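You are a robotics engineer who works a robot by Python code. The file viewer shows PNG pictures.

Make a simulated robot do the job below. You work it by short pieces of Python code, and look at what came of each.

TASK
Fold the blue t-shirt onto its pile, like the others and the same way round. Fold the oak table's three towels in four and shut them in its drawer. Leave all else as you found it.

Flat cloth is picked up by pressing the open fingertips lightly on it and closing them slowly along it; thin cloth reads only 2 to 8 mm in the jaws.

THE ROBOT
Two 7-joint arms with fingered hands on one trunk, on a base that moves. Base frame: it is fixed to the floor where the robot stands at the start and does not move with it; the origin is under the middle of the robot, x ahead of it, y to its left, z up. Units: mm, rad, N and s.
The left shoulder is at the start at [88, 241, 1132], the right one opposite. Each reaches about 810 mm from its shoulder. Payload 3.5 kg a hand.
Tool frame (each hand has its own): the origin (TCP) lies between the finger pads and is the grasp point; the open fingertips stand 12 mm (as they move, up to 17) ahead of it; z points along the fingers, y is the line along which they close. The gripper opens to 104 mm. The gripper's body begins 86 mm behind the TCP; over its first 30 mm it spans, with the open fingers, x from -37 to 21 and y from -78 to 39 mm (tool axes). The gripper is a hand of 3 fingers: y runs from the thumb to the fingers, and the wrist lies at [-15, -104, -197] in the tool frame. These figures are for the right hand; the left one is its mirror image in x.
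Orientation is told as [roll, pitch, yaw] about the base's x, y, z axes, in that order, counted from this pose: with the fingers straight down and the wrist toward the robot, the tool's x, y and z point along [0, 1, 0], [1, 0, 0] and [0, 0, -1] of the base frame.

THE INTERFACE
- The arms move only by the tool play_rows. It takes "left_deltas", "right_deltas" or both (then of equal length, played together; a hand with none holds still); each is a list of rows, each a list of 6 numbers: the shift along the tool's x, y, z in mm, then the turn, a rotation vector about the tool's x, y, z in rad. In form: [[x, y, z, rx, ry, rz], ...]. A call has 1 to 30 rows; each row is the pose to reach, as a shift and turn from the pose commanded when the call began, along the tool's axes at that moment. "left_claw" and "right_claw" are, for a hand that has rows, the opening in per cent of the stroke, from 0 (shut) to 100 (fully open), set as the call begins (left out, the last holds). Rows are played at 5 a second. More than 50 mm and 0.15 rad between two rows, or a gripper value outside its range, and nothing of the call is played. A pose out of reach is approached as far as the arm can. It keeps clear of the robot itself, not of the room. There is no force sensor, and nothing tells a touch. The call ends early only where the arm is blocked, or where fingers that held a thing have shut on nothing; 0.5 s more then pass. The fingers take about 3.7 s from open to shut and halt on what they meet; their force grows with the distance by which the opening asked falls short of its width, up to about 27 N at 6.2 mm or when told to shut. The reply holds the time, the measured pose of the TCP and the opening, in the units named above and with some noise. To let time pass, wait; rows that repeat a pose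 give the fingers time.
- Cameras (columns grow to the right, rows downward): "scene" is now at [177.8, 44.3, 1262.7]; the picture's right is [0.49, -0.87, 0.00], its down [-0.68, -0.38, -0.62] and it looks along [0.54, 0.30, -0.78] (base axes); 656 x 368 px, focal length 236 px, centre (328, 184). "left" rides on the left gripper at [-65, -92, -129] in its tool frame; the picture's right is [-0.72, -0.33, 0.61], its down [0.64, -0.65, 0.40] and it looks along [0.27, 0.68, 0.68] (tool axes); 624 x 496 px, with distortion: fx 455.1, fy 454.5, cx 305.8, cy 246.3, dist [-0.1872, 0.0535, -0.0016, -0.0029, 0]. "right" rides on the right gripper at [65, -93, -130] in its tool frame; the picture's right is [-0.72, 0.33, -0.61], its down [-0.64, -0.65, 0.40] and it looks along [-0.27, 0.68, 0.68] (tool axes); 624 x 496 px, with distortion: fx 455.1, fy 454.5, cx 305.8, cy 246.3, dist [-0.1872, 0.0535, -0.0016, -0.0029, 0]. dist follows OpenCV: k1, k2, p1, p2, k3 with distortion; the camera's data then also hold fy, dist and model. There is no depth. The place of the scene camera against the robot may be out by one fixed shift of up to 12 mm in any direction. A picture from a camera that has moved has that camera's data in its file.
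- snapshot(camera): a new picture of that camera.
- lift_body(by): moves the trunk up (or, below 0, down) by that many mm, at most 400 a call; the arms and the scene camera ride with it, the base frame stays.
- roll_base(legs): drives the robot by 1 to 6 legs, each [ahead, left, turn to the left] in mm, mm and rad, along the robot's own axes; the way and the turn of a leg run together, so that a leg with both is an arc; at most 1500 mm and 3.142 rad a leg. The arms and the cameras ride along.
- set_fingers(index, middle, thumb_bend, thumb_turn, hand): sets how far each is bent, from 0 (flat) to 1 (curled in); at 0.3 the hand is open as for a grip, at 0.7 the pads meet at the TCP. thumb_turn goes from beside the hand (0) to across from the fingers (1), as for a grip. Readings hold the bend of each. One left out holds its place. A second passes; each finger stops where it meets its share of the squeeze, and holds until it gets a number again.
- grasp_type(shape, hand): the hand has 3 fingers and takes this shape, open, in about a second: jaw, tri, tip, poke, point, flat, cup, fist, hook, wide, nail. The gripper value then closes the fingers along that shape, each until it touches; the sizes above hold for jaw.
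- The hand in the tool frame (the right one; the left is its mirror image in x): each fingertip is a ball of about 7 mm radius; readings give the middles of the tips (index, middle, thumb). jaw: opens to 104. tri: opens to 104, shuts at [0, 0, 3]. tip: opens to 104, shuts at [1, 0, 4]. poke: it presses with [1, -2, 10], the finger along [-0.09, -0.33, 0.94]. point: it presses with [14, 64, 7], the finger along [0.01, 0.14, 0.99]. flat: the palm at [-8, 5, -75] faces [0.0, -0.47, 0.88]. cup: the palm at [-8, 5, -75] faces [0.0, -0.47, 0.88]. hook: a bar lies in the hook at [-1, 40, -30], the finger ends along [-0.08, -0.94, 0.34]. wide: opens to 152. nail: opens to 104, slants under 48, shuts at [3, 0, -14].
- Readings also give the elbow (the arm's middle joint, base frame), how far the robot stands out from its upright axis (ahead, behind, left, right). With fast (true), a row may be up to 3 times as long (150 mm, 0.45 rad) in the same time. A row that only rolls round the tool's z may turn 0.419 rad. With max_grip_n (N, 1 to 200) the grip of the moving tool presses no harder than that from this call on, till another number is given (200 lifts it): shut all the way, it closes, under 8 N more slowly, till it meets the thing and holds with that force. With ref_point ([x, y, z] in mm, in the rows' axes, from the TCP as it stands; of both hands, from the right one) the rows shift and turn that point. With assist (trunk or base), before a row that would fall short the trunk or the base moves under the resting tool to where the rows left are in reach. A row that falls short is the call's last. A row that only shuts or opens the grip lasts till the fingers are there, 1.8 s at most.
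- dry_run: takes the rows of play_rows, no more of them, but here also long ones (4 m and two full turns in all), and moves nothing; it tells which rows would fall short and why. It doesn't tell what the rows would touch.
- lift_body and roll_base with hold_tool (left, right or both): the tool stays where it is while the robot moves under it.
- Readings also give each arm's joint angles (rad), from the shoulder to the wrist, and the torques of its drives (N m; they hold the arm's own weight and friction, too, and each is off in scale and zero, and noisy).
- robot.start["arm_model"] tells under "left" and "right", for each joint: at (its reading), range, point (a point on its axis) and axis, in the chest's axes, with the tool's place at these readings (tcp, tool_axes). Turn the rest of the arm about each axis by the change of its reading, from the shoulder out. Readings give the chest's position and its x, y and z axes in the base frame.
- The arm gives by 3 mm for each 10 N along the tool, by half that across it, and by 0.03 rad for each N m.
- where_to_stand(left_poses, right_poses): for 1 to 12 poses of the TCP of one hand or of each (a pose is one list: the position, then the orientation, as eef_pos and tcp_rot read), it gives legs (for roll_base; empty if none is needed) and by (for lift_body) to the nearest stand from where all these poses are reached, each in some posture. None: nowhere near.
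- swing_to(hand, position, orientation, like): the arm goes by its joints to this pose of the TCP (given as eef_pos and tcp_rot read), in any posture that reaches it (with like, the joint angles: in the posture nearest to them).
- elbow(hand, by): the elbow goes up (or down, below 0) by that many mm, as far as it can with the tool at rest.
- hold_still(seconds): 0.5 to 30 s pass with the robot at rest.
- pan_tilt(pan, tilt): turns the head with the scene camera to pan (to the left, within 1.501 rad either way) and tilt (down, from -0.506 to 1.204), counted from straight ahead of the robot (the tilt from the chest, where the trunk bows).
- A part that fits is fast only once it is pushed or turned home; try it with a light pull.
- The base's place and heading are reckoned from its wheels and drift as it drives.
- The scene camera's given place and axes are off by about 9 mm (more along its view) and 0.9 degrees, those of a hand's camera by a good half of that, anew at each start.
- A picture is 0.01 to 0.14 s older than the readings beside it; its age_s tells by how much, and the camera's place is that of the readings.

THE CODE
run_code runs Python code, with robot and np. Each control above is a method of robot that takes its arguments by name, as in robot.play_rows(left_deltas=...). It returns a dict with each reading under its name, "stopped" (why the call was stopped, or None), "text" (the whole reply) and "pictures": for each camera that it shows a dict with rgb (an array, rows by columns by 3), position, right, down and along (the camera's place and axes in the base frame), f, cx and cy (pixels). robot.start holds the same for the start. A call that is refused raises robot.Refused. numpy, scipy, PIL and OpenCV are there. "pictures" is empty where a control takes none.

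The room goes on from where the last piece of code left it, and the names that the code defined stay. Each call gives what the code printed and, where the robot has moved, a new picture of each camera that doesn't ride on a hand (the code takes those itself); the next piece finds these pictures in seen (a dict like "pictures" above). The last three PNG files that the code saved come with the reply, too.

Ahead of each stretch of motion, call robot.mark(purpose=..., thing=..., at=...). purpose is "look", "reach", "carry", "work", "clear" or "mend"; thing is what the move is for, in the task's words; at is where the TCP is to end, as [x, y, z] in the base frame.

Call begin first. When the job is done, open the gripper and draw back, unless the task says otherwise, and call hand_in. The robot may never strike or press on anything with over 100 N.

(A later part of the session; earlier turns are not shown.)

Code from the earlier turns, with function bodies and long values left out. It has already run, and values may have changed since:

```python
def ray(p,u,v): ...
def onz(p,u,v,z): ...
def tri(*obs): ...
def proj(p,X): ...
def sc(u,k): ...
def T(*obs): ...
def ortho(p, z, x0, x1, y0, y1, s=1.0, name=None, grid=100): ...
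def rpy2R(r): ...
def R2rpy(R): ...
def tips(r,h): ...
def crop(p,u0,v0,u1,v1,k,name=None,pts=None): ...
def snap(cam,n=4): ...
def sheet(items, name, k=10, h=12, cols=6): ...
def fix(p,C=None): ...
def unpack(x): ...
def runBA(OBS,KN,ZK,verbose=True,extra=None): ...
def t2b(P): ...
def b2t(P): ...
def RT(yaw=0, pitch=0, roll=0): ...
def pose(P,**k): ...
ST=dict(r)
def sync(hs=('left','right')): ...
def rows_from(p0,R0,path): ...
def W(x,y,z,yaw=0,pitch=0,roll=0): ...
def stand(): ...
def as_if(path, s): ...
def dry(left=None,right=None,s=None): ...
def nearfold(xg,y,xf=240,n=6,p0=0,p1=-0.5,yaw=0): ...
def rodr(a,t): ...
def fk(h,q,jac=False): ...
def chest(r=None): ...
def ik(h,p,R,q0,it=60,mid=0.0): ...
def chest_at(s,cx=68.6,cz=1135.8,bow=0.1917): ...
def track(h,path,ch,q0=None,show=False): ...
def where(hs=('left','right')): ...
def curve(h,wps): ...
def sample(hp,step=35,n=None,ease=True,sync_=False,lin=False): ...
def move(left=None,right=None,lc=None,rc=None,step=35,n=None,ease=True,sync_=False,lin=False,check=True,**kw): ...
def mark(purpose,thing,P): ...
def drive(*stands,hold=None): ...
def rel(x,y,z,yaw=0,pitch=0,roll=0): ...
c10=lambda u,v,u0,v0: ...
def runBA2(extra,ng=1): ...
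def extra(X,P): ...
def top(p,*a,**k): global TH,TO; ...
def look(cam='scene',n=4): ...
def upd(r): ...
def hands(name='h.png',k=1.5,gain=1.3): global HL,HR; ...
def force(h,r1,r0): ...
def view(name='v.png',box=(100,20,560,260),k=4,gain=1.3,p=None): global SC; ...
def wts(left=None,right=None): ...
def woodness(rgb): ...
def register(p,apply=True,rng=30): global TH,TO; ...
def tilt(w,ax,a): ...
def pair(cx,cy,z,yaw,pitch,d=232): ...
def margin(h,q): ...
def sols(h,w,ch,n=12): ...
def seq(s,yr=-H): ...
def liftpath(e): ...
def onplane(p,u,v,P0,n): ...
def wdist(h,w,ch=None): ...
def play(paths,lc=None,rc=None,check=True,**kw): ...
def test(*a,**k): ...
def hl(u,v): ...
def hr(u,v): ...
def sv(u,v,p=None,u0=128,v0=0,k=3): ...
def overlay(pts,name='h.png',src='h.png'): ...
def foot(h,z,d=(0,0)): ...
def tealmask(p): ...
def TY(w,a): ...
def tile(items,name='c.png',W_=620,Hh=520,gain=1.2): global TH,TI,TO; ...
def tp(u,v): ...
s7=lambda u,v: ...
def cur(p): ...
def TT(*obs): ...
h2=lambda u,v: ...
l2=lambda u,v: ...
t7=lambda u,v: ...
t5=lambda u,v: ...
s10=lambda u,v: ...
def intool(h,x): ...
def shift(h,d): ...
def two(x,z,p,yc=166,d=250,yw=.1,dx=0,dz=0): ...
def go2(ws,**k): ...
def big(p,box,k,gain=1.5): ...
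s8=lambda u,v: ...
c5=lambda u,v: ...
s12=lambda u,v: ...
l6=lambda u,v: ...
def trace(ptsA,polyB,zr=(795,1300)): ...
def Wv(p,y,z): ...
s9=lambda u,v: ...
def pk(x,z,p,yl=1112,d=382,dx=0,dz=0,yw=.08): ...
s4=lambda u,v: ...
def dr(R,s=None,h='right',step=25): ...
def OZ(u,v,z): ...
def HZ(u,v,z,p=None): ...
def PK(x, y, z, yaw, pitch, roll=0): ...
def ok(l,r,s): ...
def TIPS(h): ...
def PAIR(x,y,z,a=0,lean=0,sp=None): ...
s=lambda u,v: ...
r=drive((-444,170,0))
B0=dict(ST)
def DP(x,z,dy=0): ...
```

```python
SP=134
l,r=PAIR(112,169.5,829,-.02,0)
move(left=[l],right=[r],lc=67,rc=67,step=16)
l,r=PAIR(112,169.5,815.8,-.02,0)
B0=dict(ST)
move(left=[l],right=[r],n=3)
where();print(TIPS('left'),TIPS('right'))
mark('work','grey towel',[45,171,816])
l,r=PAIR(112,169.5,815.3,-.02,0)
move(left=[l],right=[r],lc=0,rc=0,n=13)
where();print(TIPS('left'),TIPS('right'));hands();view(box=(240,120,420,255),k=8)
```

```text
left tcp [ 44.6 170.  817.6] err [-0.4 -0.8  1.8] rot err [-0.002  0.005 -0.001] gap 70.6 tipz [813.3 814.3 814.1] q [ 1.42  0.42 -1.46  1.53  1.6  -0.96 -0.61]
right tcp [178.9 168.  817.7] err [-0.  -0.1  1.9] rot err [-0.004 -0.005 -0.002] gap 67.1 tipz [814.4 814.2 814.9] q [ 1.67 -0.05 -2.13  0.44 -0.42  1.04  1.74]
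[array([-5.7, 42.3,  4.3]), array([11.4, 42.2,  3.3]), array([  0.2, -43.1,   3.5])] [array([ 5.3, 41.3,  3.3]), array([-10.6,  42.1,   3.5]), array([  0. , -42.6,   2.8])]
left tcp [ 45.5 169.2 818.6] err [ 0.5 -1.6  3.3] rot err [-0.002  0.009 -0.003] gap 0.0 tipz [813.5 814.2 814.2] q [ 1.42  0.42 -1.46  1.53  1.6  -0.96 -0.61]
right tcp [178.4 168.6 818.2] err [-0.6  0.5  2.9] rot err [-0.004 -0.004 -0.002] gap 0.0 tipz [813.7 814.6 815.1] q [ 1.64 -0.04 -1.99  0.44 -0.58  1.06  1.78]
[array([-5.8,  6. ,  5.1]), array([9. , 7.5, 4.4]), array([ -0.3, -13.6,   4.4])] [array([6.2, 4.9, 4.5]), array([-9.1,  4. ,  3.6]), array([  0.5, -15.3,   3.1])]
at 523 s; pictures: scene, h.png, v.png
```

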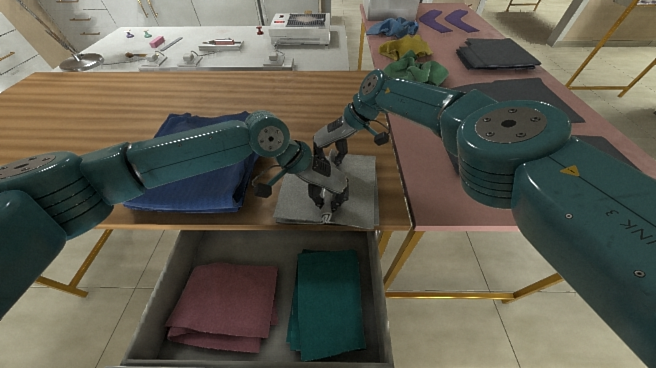

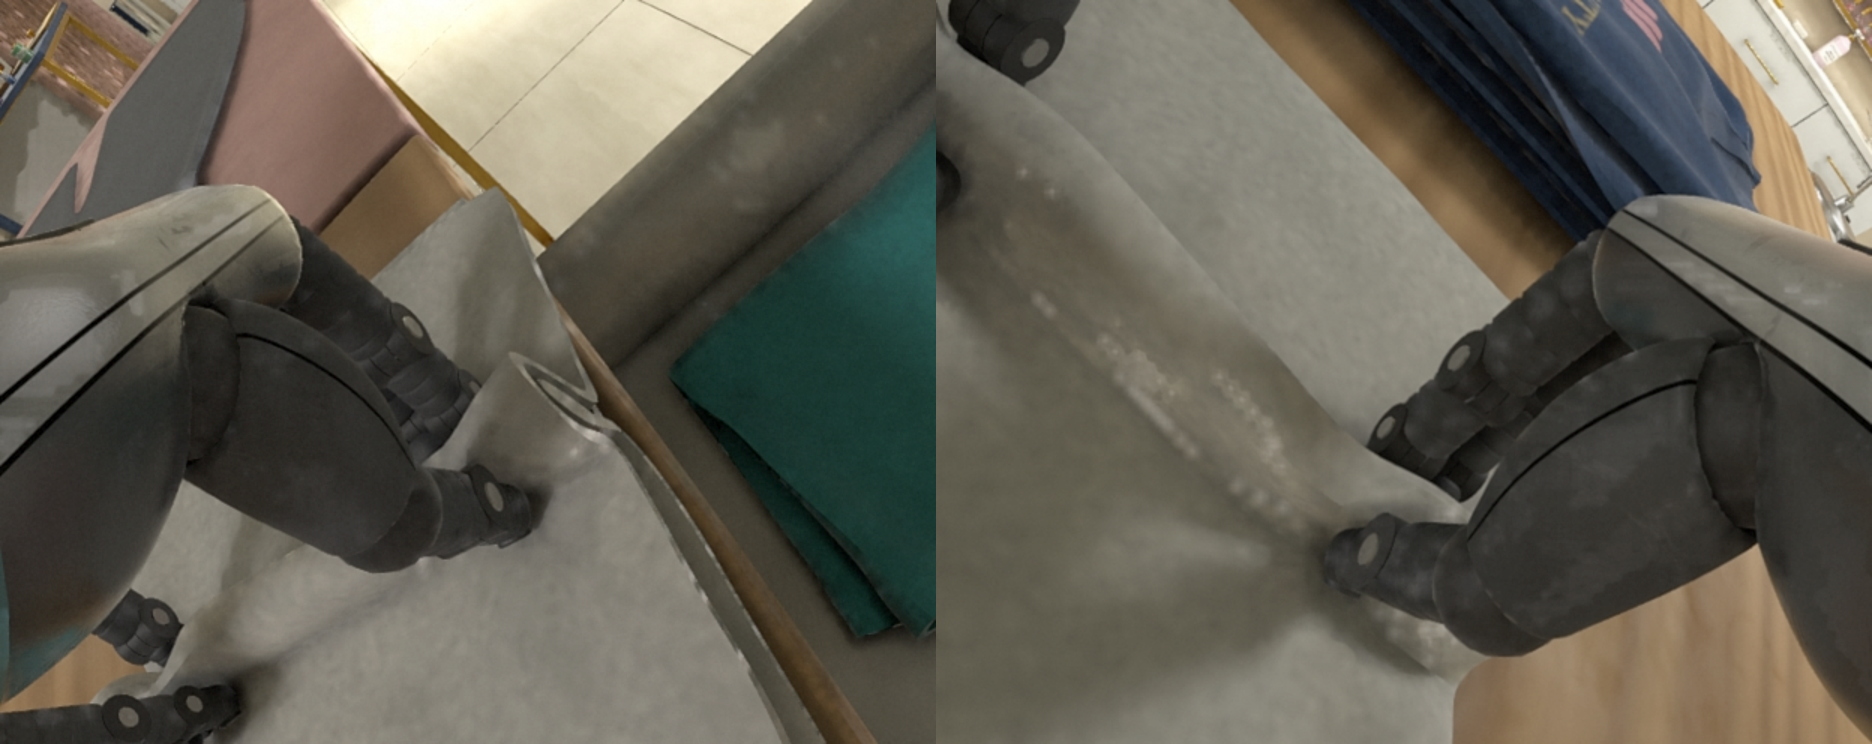

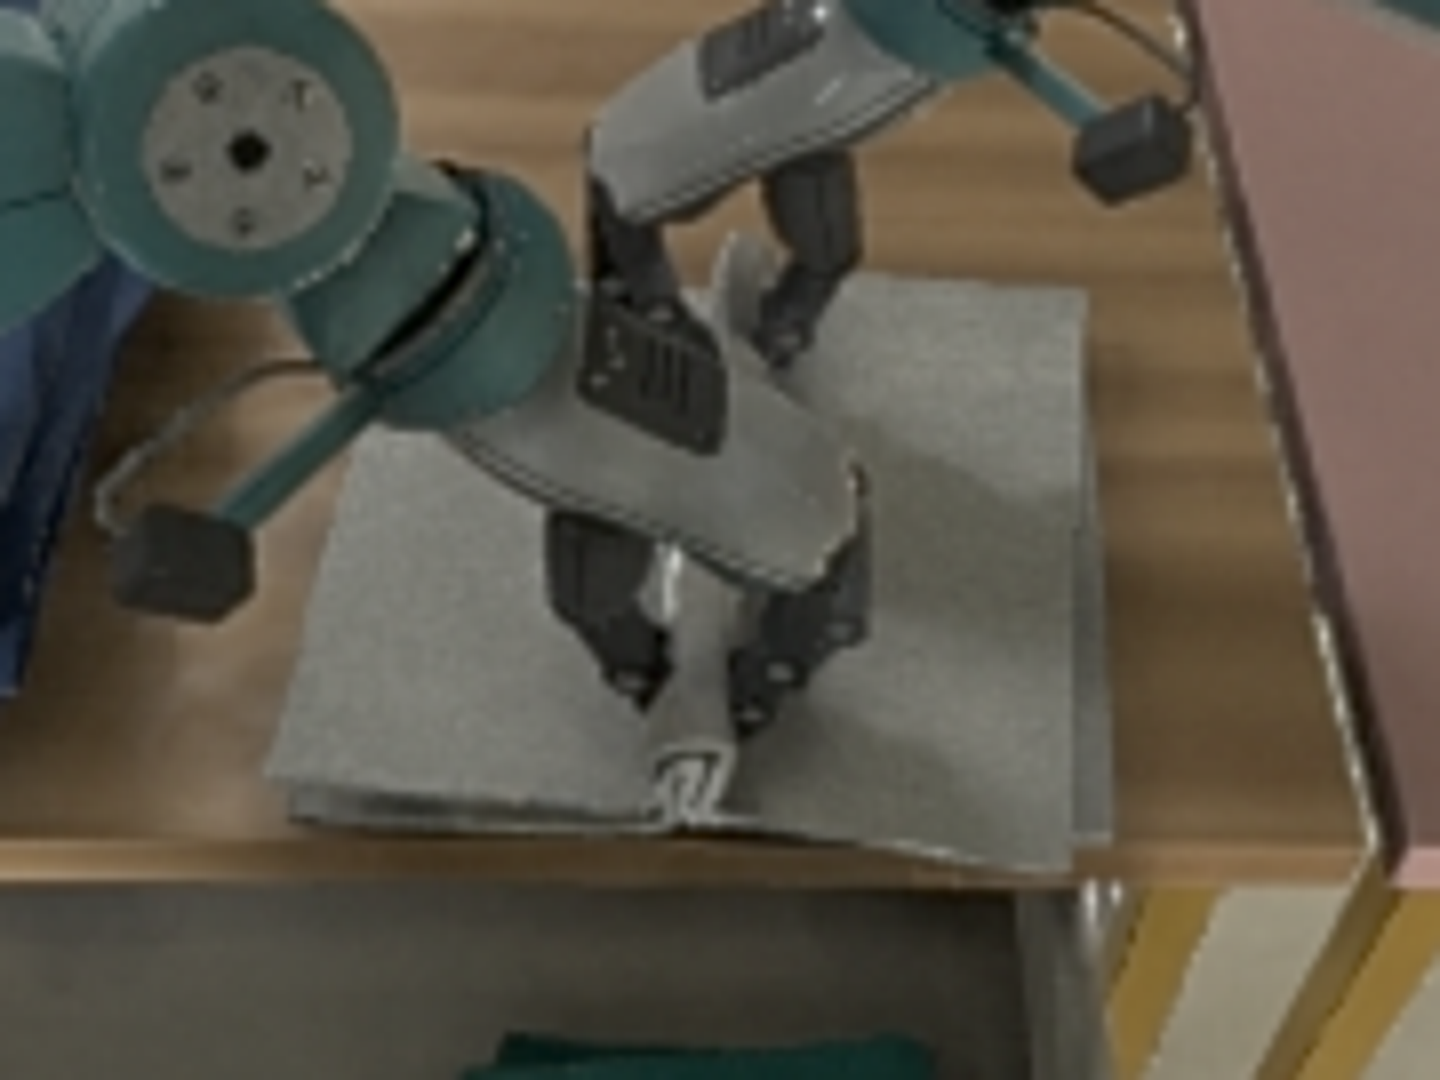

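```python
XC=-111
G=[PAIR(XC,268,890,0,.15),PAIR(XC,268,835,0,.28),PAIR(XC,292,806,0,.3),PAIR(XC,335,786,0,.28),PAIR(XC,378,765,0,.22),PAIR(XC,418,740,0,.13),PAIR(XC,448,717,0,.05)]
for S in ((-565,350,0),(-565,380,0)):
    print(S,[ok(l,r,S)[:70] for l,r in G])
mark('work','grey towel',[-40,90,960])
go2([PAIR(111,169,862,-.02),PAIR(100,160,918,-.01),PAIR(70,128,955,0),PAIR(28,92,962,0)],step=19)
where();print(TIPS('left'),TIPS('right'));hands();view(box=(280,120,480,290),k=7)
```

```text
(-565, 350, 0) ['ok', 'ok', 'ok', 'ok', 'ok', 'ok', 'ok']
(-565, 380, 0) ['ok', 'ok', 'ok', 'ok', 'ok', 'ok', 'ok']
left tcp [-39.2  91.9 961. ] err [-0.2 -0.1 -1. ] rot err [ 0.003 -0.003  0.001] gap 0.0 tipz [955.6 957.2 956.5] q [ 1.68  0.28 -1.4   1.82  1.57 -1.09 -0.05]
right tcp [ 94.7  92.2 962.1] err [-0.3  0.2  0.1] rot err [-0.002  0.002  0.002] gap 0.0 tipz [957.1 957.9 959.4] q [ 2.08  0.52 -1.99  1.44 -0.72  0.93  2.17]
[array([-5.5,  5.9,  5.4]), array([13.4,  5.5,  3.8]), array([  0.6, -14.2,   4.5])] [array([6.2, 3.3, 5. ]), array([-9.4,  3.1,  4.2]), array([  1.1, -16.3,   2.7])]
at 527 s; pictures: scene, h.png, v.png
```

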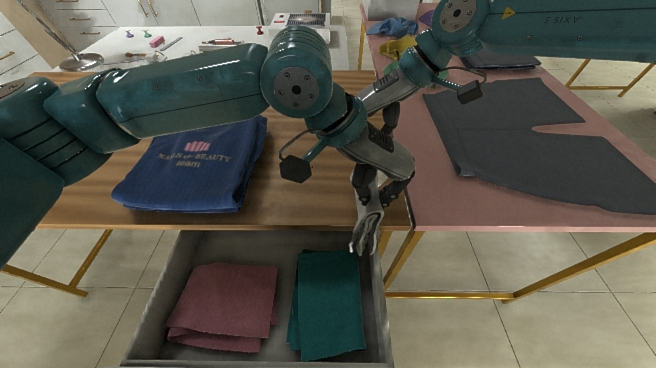

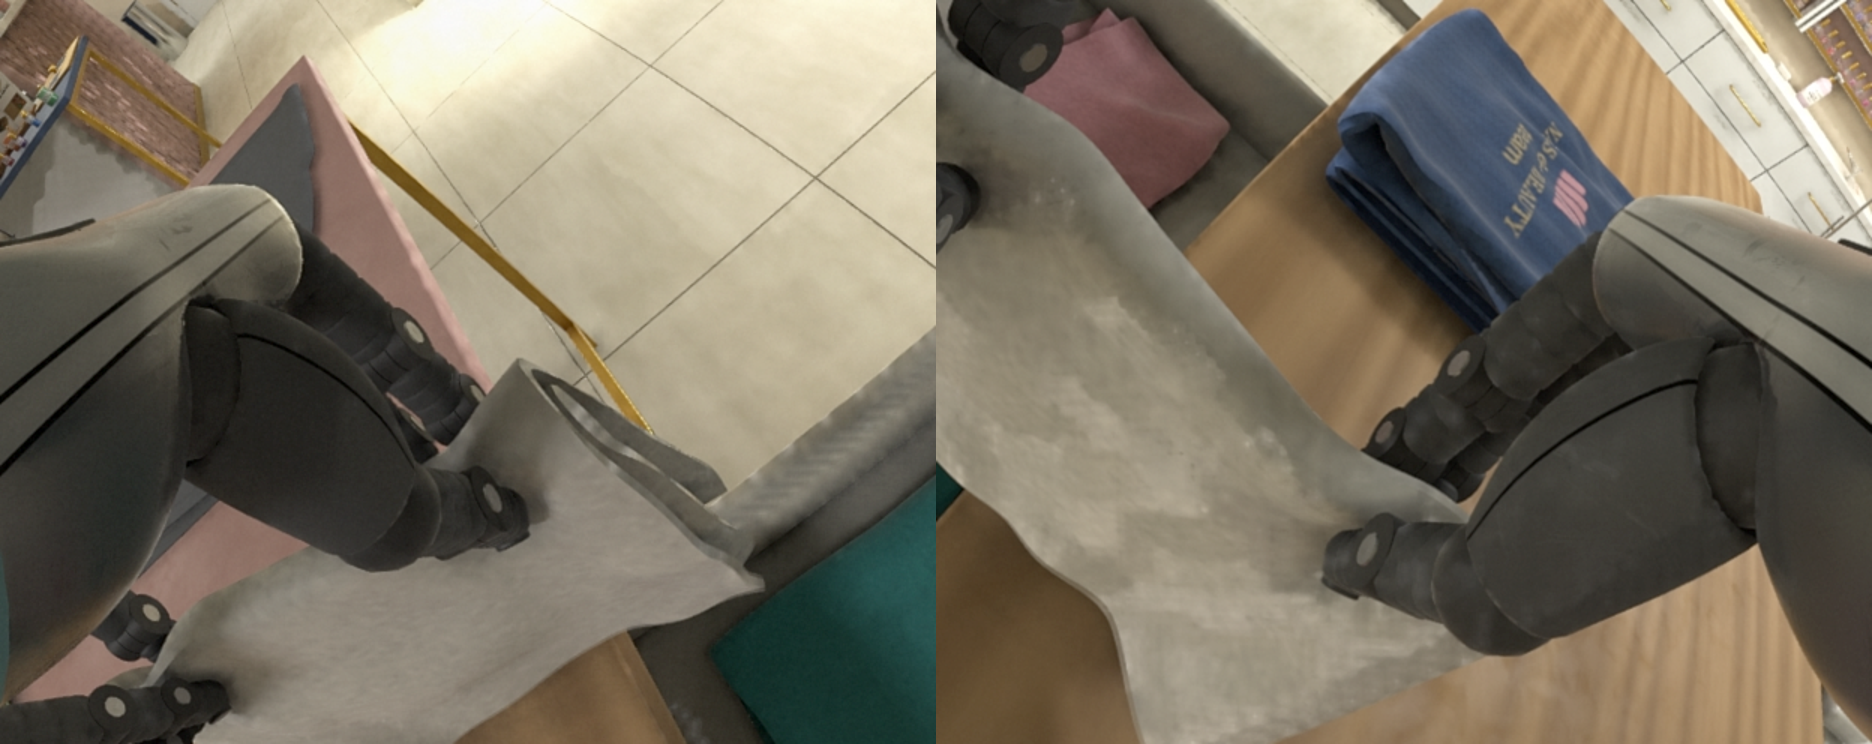

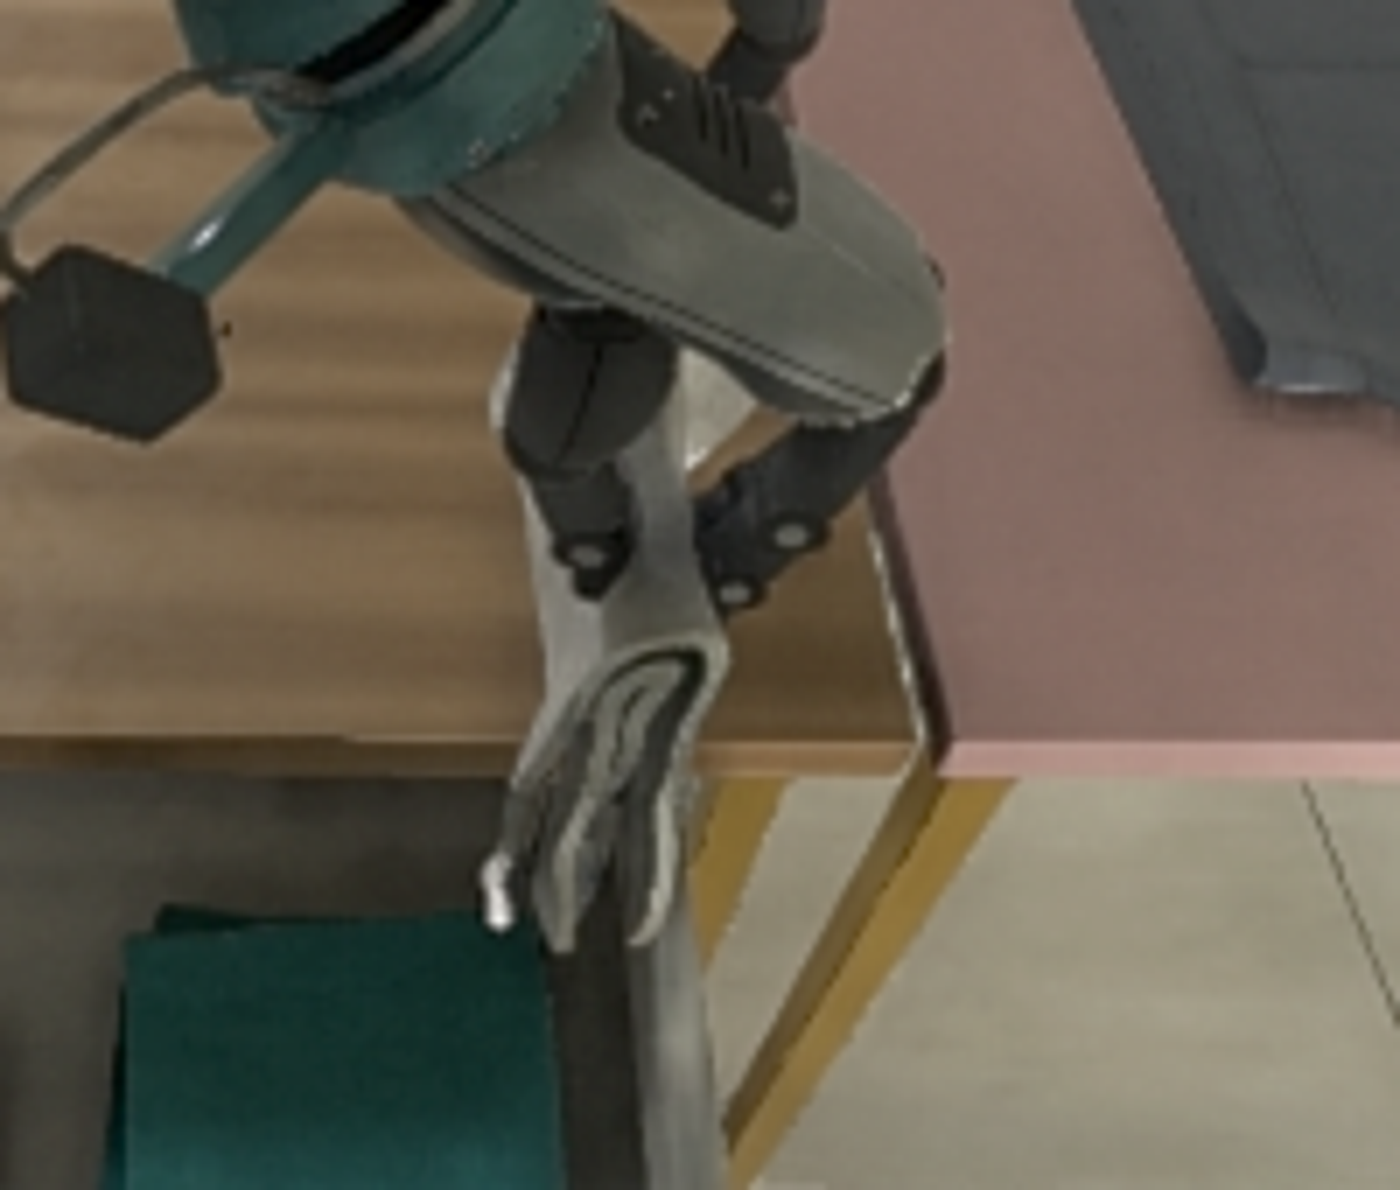

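```python
s=lambda u,v:sv(u,v,None,280,120,7)
print(TT(s(498,928),hl(763,586)),TT(s(563,948),hl(745,555)),TT(s(640,943),hl(725,490)))
mark('carry','grey towel',[-178,448,717])
r=drive((-566,350,0));print(r['stopped'])
view(box=(200,100,480,330),k=5);register(SC);sync();print(stand());where()
```

```text
(array([-68. , 124.7, 828.2]), [0.4, 0.4]) (array([-67. , 105.1, 811.6]), [0.2, 0.2]) (array([-78.3,  88.7, 841.8]), [0.4, 0.4])
stand [-562.927  346.872    0.012]
None
reg [-4.0358  2.7601  0.0001] {'far': (28, -0.7), 'near': (44, -0.0), 'left': (8, -4.9), 'right': (23, -0.1)}
[-558.8912  344.1995    0.0123]
left tcp [-150.8  268.   961.9] err [0. 0. 0.] rot err [0. 0. 0.] gap 0.0 tipz [956.5 958.1 957.4] q [ 1.68  0.28 -1.4   1.82  1.57 -1.1  -0.05]
right tcp [-16.8 269.7 962.4] err [0. 0. 0.] rot err [0. 0. 0.] gap 0.0 tipz [957.4 958.2 959.7] q [ 2.08  0.52 -1.99  1.44 -0.72  0.93  2.17]
at 530 s; pictures: scene, v.png
```

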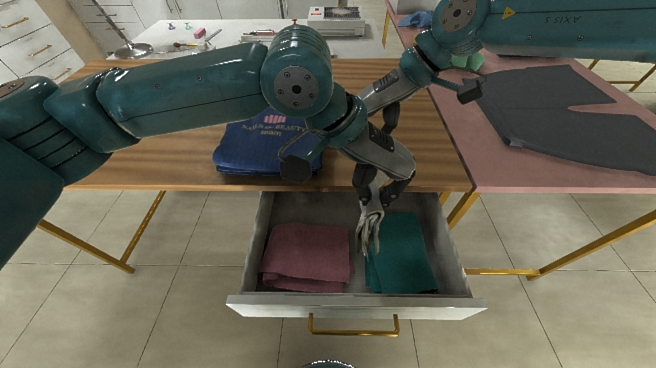

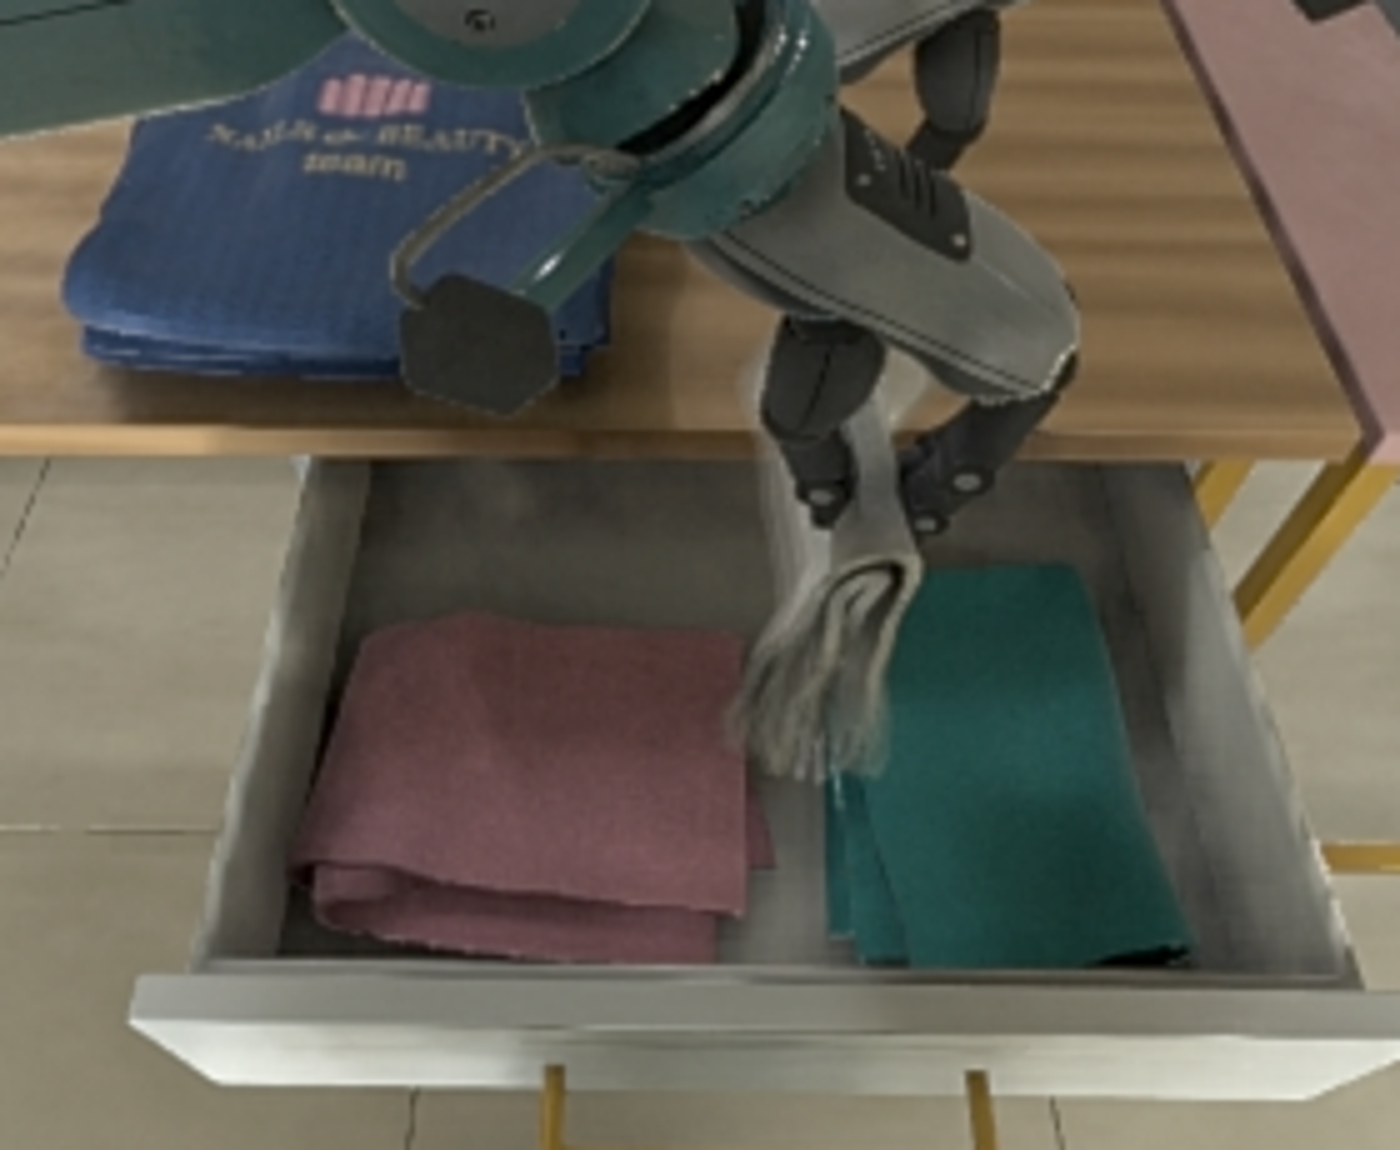

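```python
XC=-113
G1=[PAIR(XC+2,350,952,0,-.08),PAIR(XC,455,905,0,-.2),PAIR(XC,476,838,0,-.3)]
G2=[PAIR(XC,458,812,0,-.3),PAIR(XC,422,792,0,-.29),PAIR(XC,380,768,0,-.22)]
G3=[PAIR(XC,342,742,0,-.13),PAIR(XC,312,716,0,-.05)]
res=[ok(l,r,None)[:70] for l,r in G1+G2+G3];print(res)
if all(x=='ok' for x in res):
    mark('carry','grey towel',[-180,312,716])
    go2(G1,step=24)
    where();view(box=(200,150,440,310),k=6);hands()
```

```text
['ok', 'ok', 'ok', 'ok', 'ok', 'ok', 'ok', 'ok']
left tcp [-179.5  476.6  837.4] err [ 0.5  0.6 -0.6] rot err [-0.002 -0.002  0.001] gap 0.0 tipz [831.5 831.5 837.6] q [ 1.51  0.79 -1.55  2.15  1.41 -1.2  -0.24]
right tcp [-46.1 476.6 837.4] err [-0.1  0.6 -0.6] rot err [-0.002  0.001  0.002] gap 0.0 tipz [833.6 833.8 830.2] q [ 1.64  0.14 -1.87  1.23 -0.74  0.48  2.09]
at 537 s; pictures: scene, v.png, h.png
```

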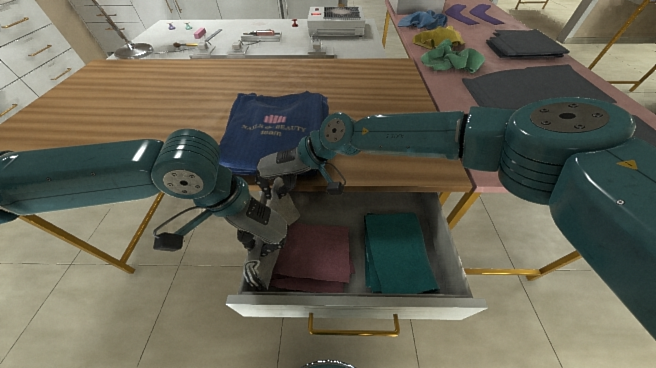

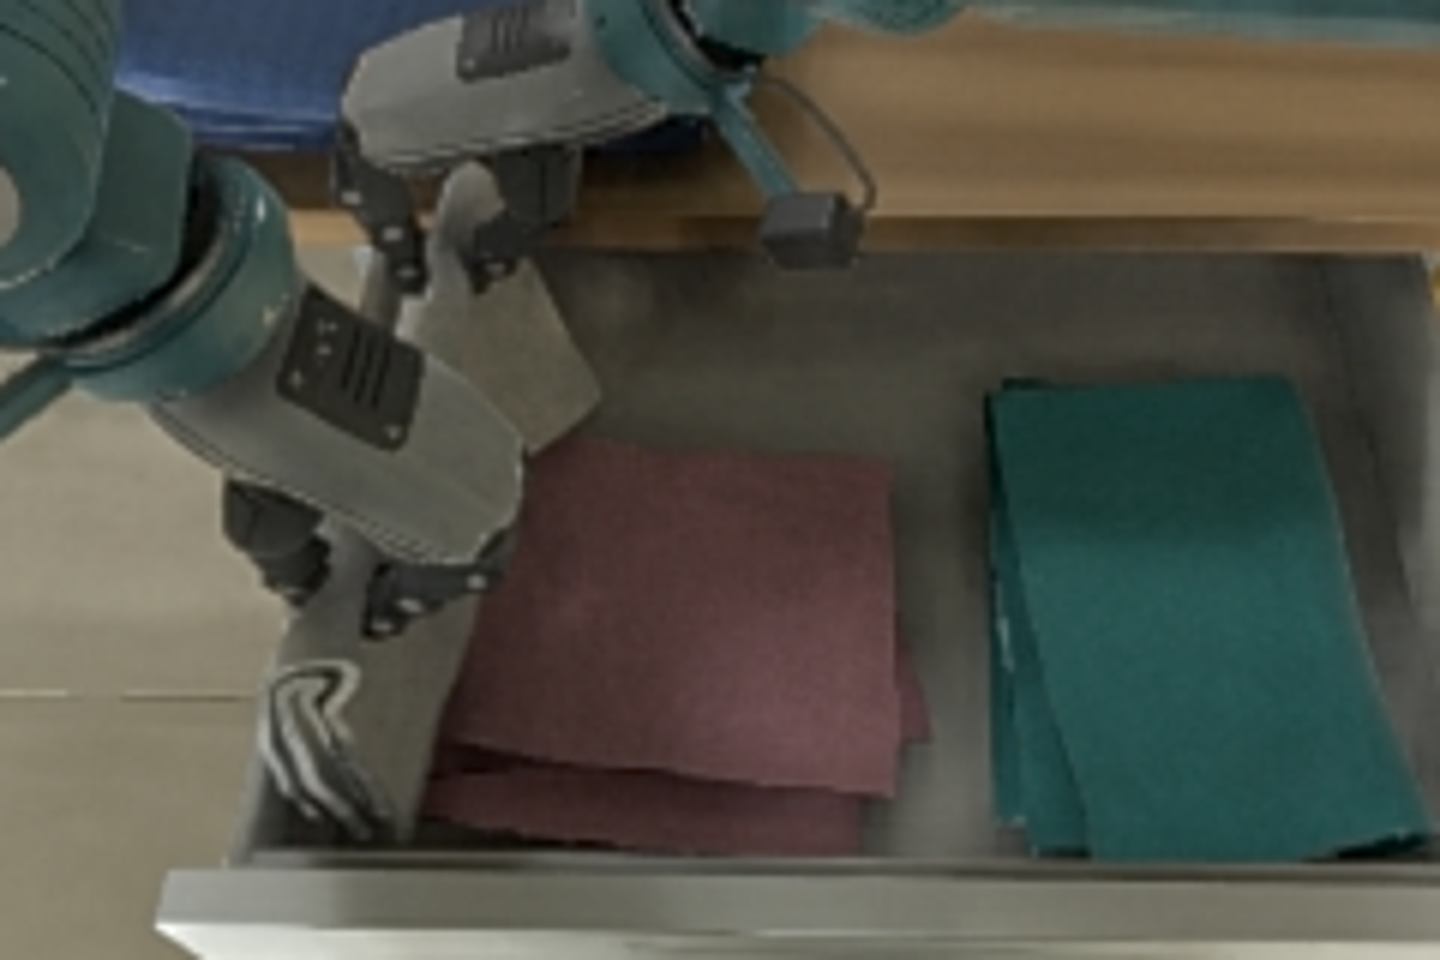

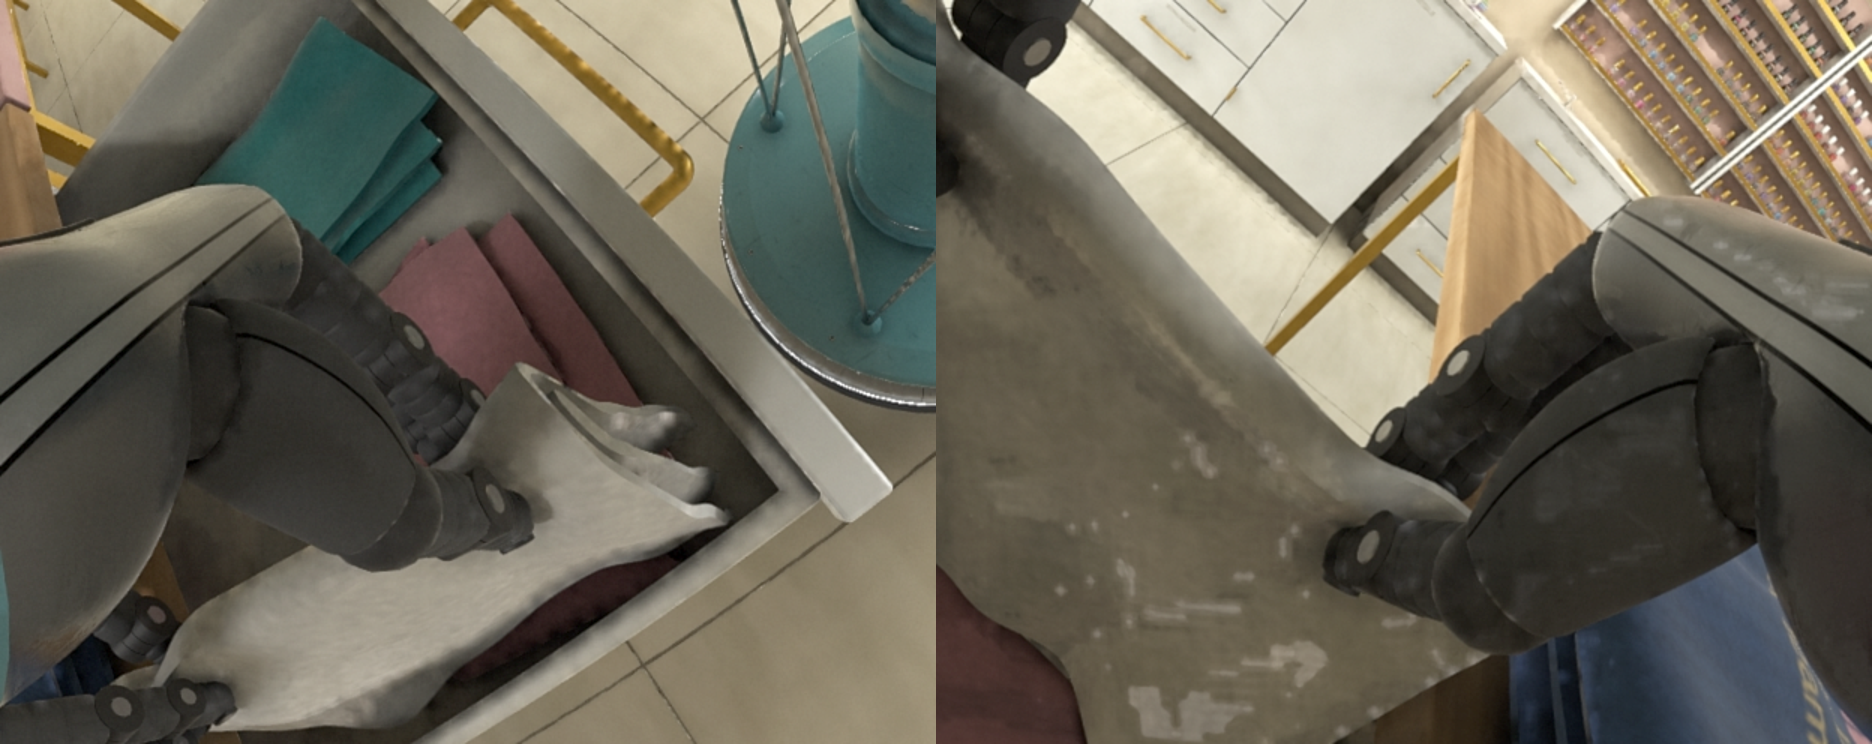

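```python
go2(G2,step=20)
where();view(box=(200,150,440,310),k=6);hands()
```

```text
left tcp [-179.5  379.8  767.7] err [ 0.5 -0.2 -0.3] rot err [ 0.002 -0.002  0.005] gap 0.0 tipz [762.  762.1 766.8] q [ 1.36  0.51 -1.63  1.94  1.21 -1.05 -0.13]
right tcp [-46.3 380.1 767.6] err [-0.3  0.1 -0.4] rot err [-0.003 -0.003  0.002] gap 0.0 tipz [763.4 763.6 761.5] q [ 1.54  0.34 -1.9   1.3  -0.77  0.52  1.94]
at 540 s; pictures: scene, v.png, h.png
```

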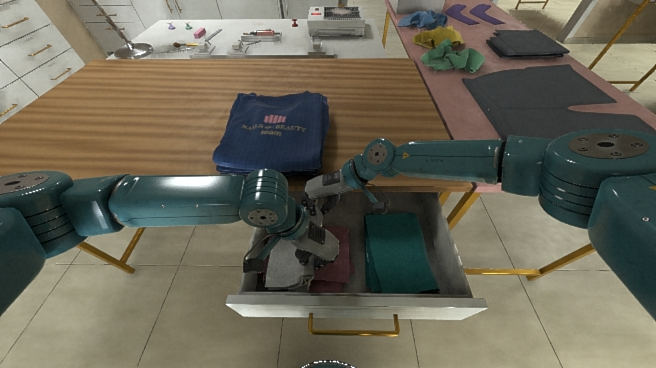

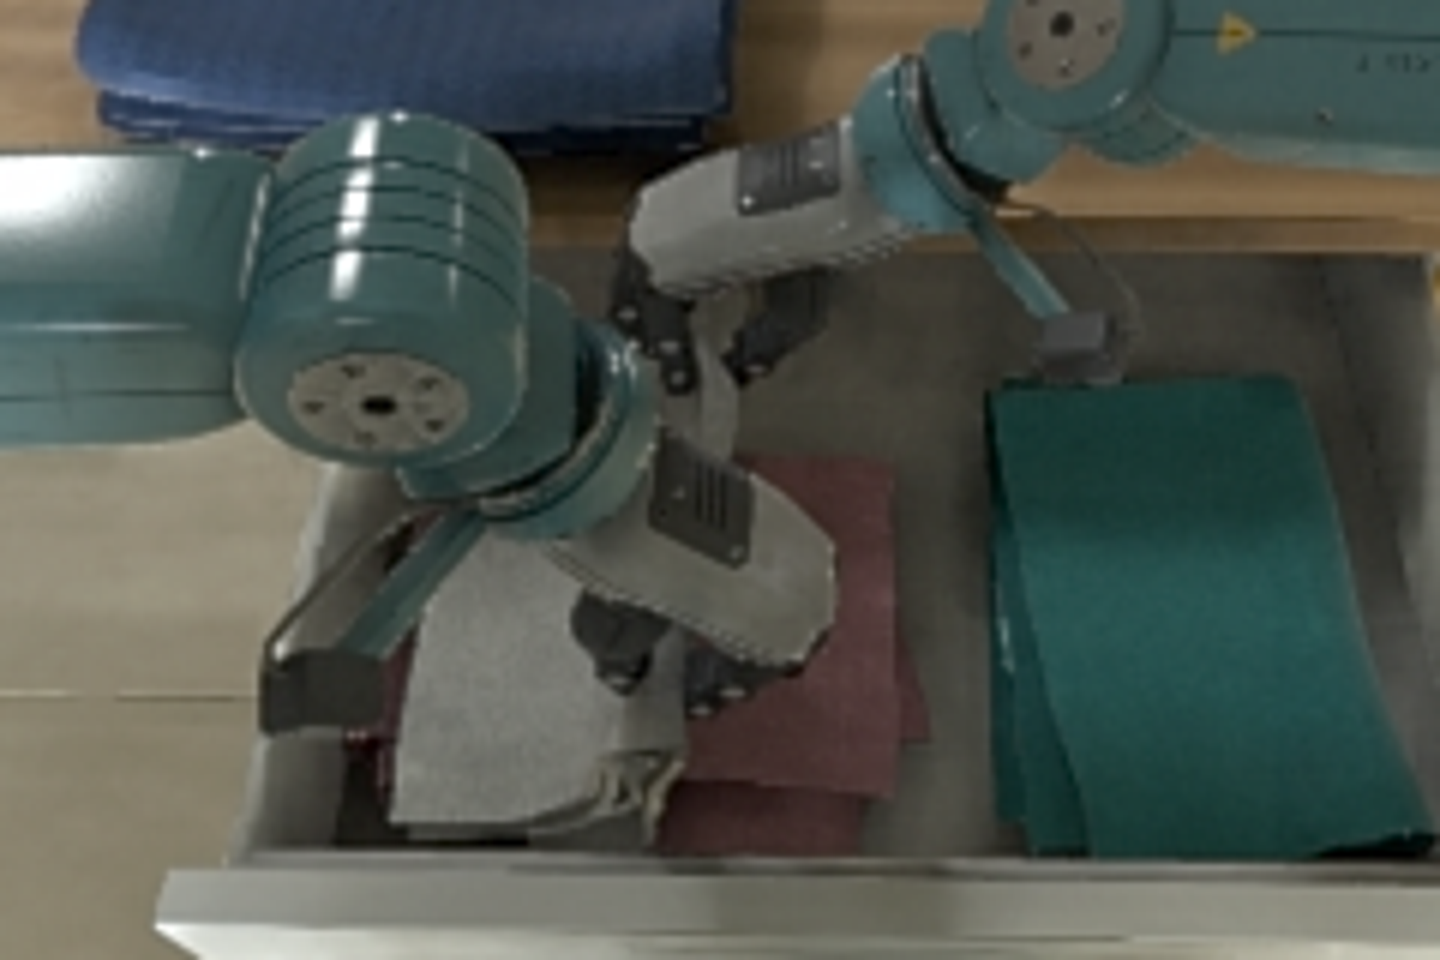

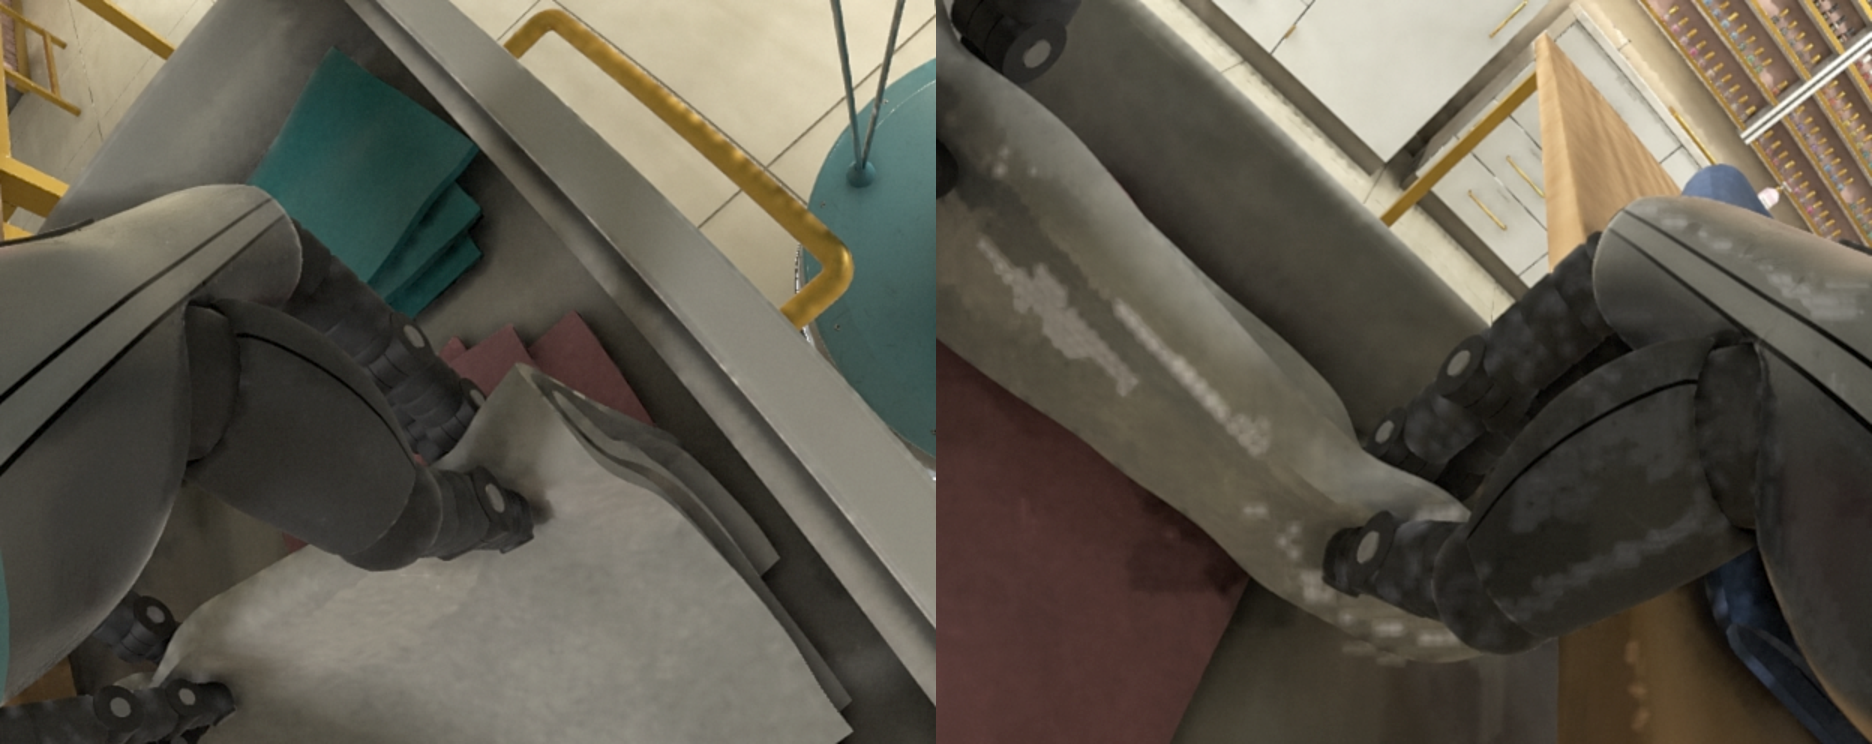

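```python
go2([PAIR(XC,343,755,0,-.17),PAIR(XC,319,738,0,-.1),PAIR(XC,303,716,0,-.05)],step=16)
where();view(box=(200,150,440,310),k=6);hands()
```

```text
left tcp [-179.9  303.7  716. ] err [0.1 0.7 0. ] rot err [ 0.002  0.004 -0.001] gap 0.0 tipz [710.8 710.3 712.5] q [ 1.22  0.35 -1.65  1.73  1.11 -0.82 -0.18]
right tcp [-46.6 303.6 715.3] err [-0.6  0.6 -0.7] rot err [-0.004 -0.     0.002] gap 0.0 tipz [711.9 711.6 710.1] q [ 1.54  0.4  -2.02  1.28 -0.83  0.55  1.92]
at 542 s; pictures: scene, v.png, h.png
```

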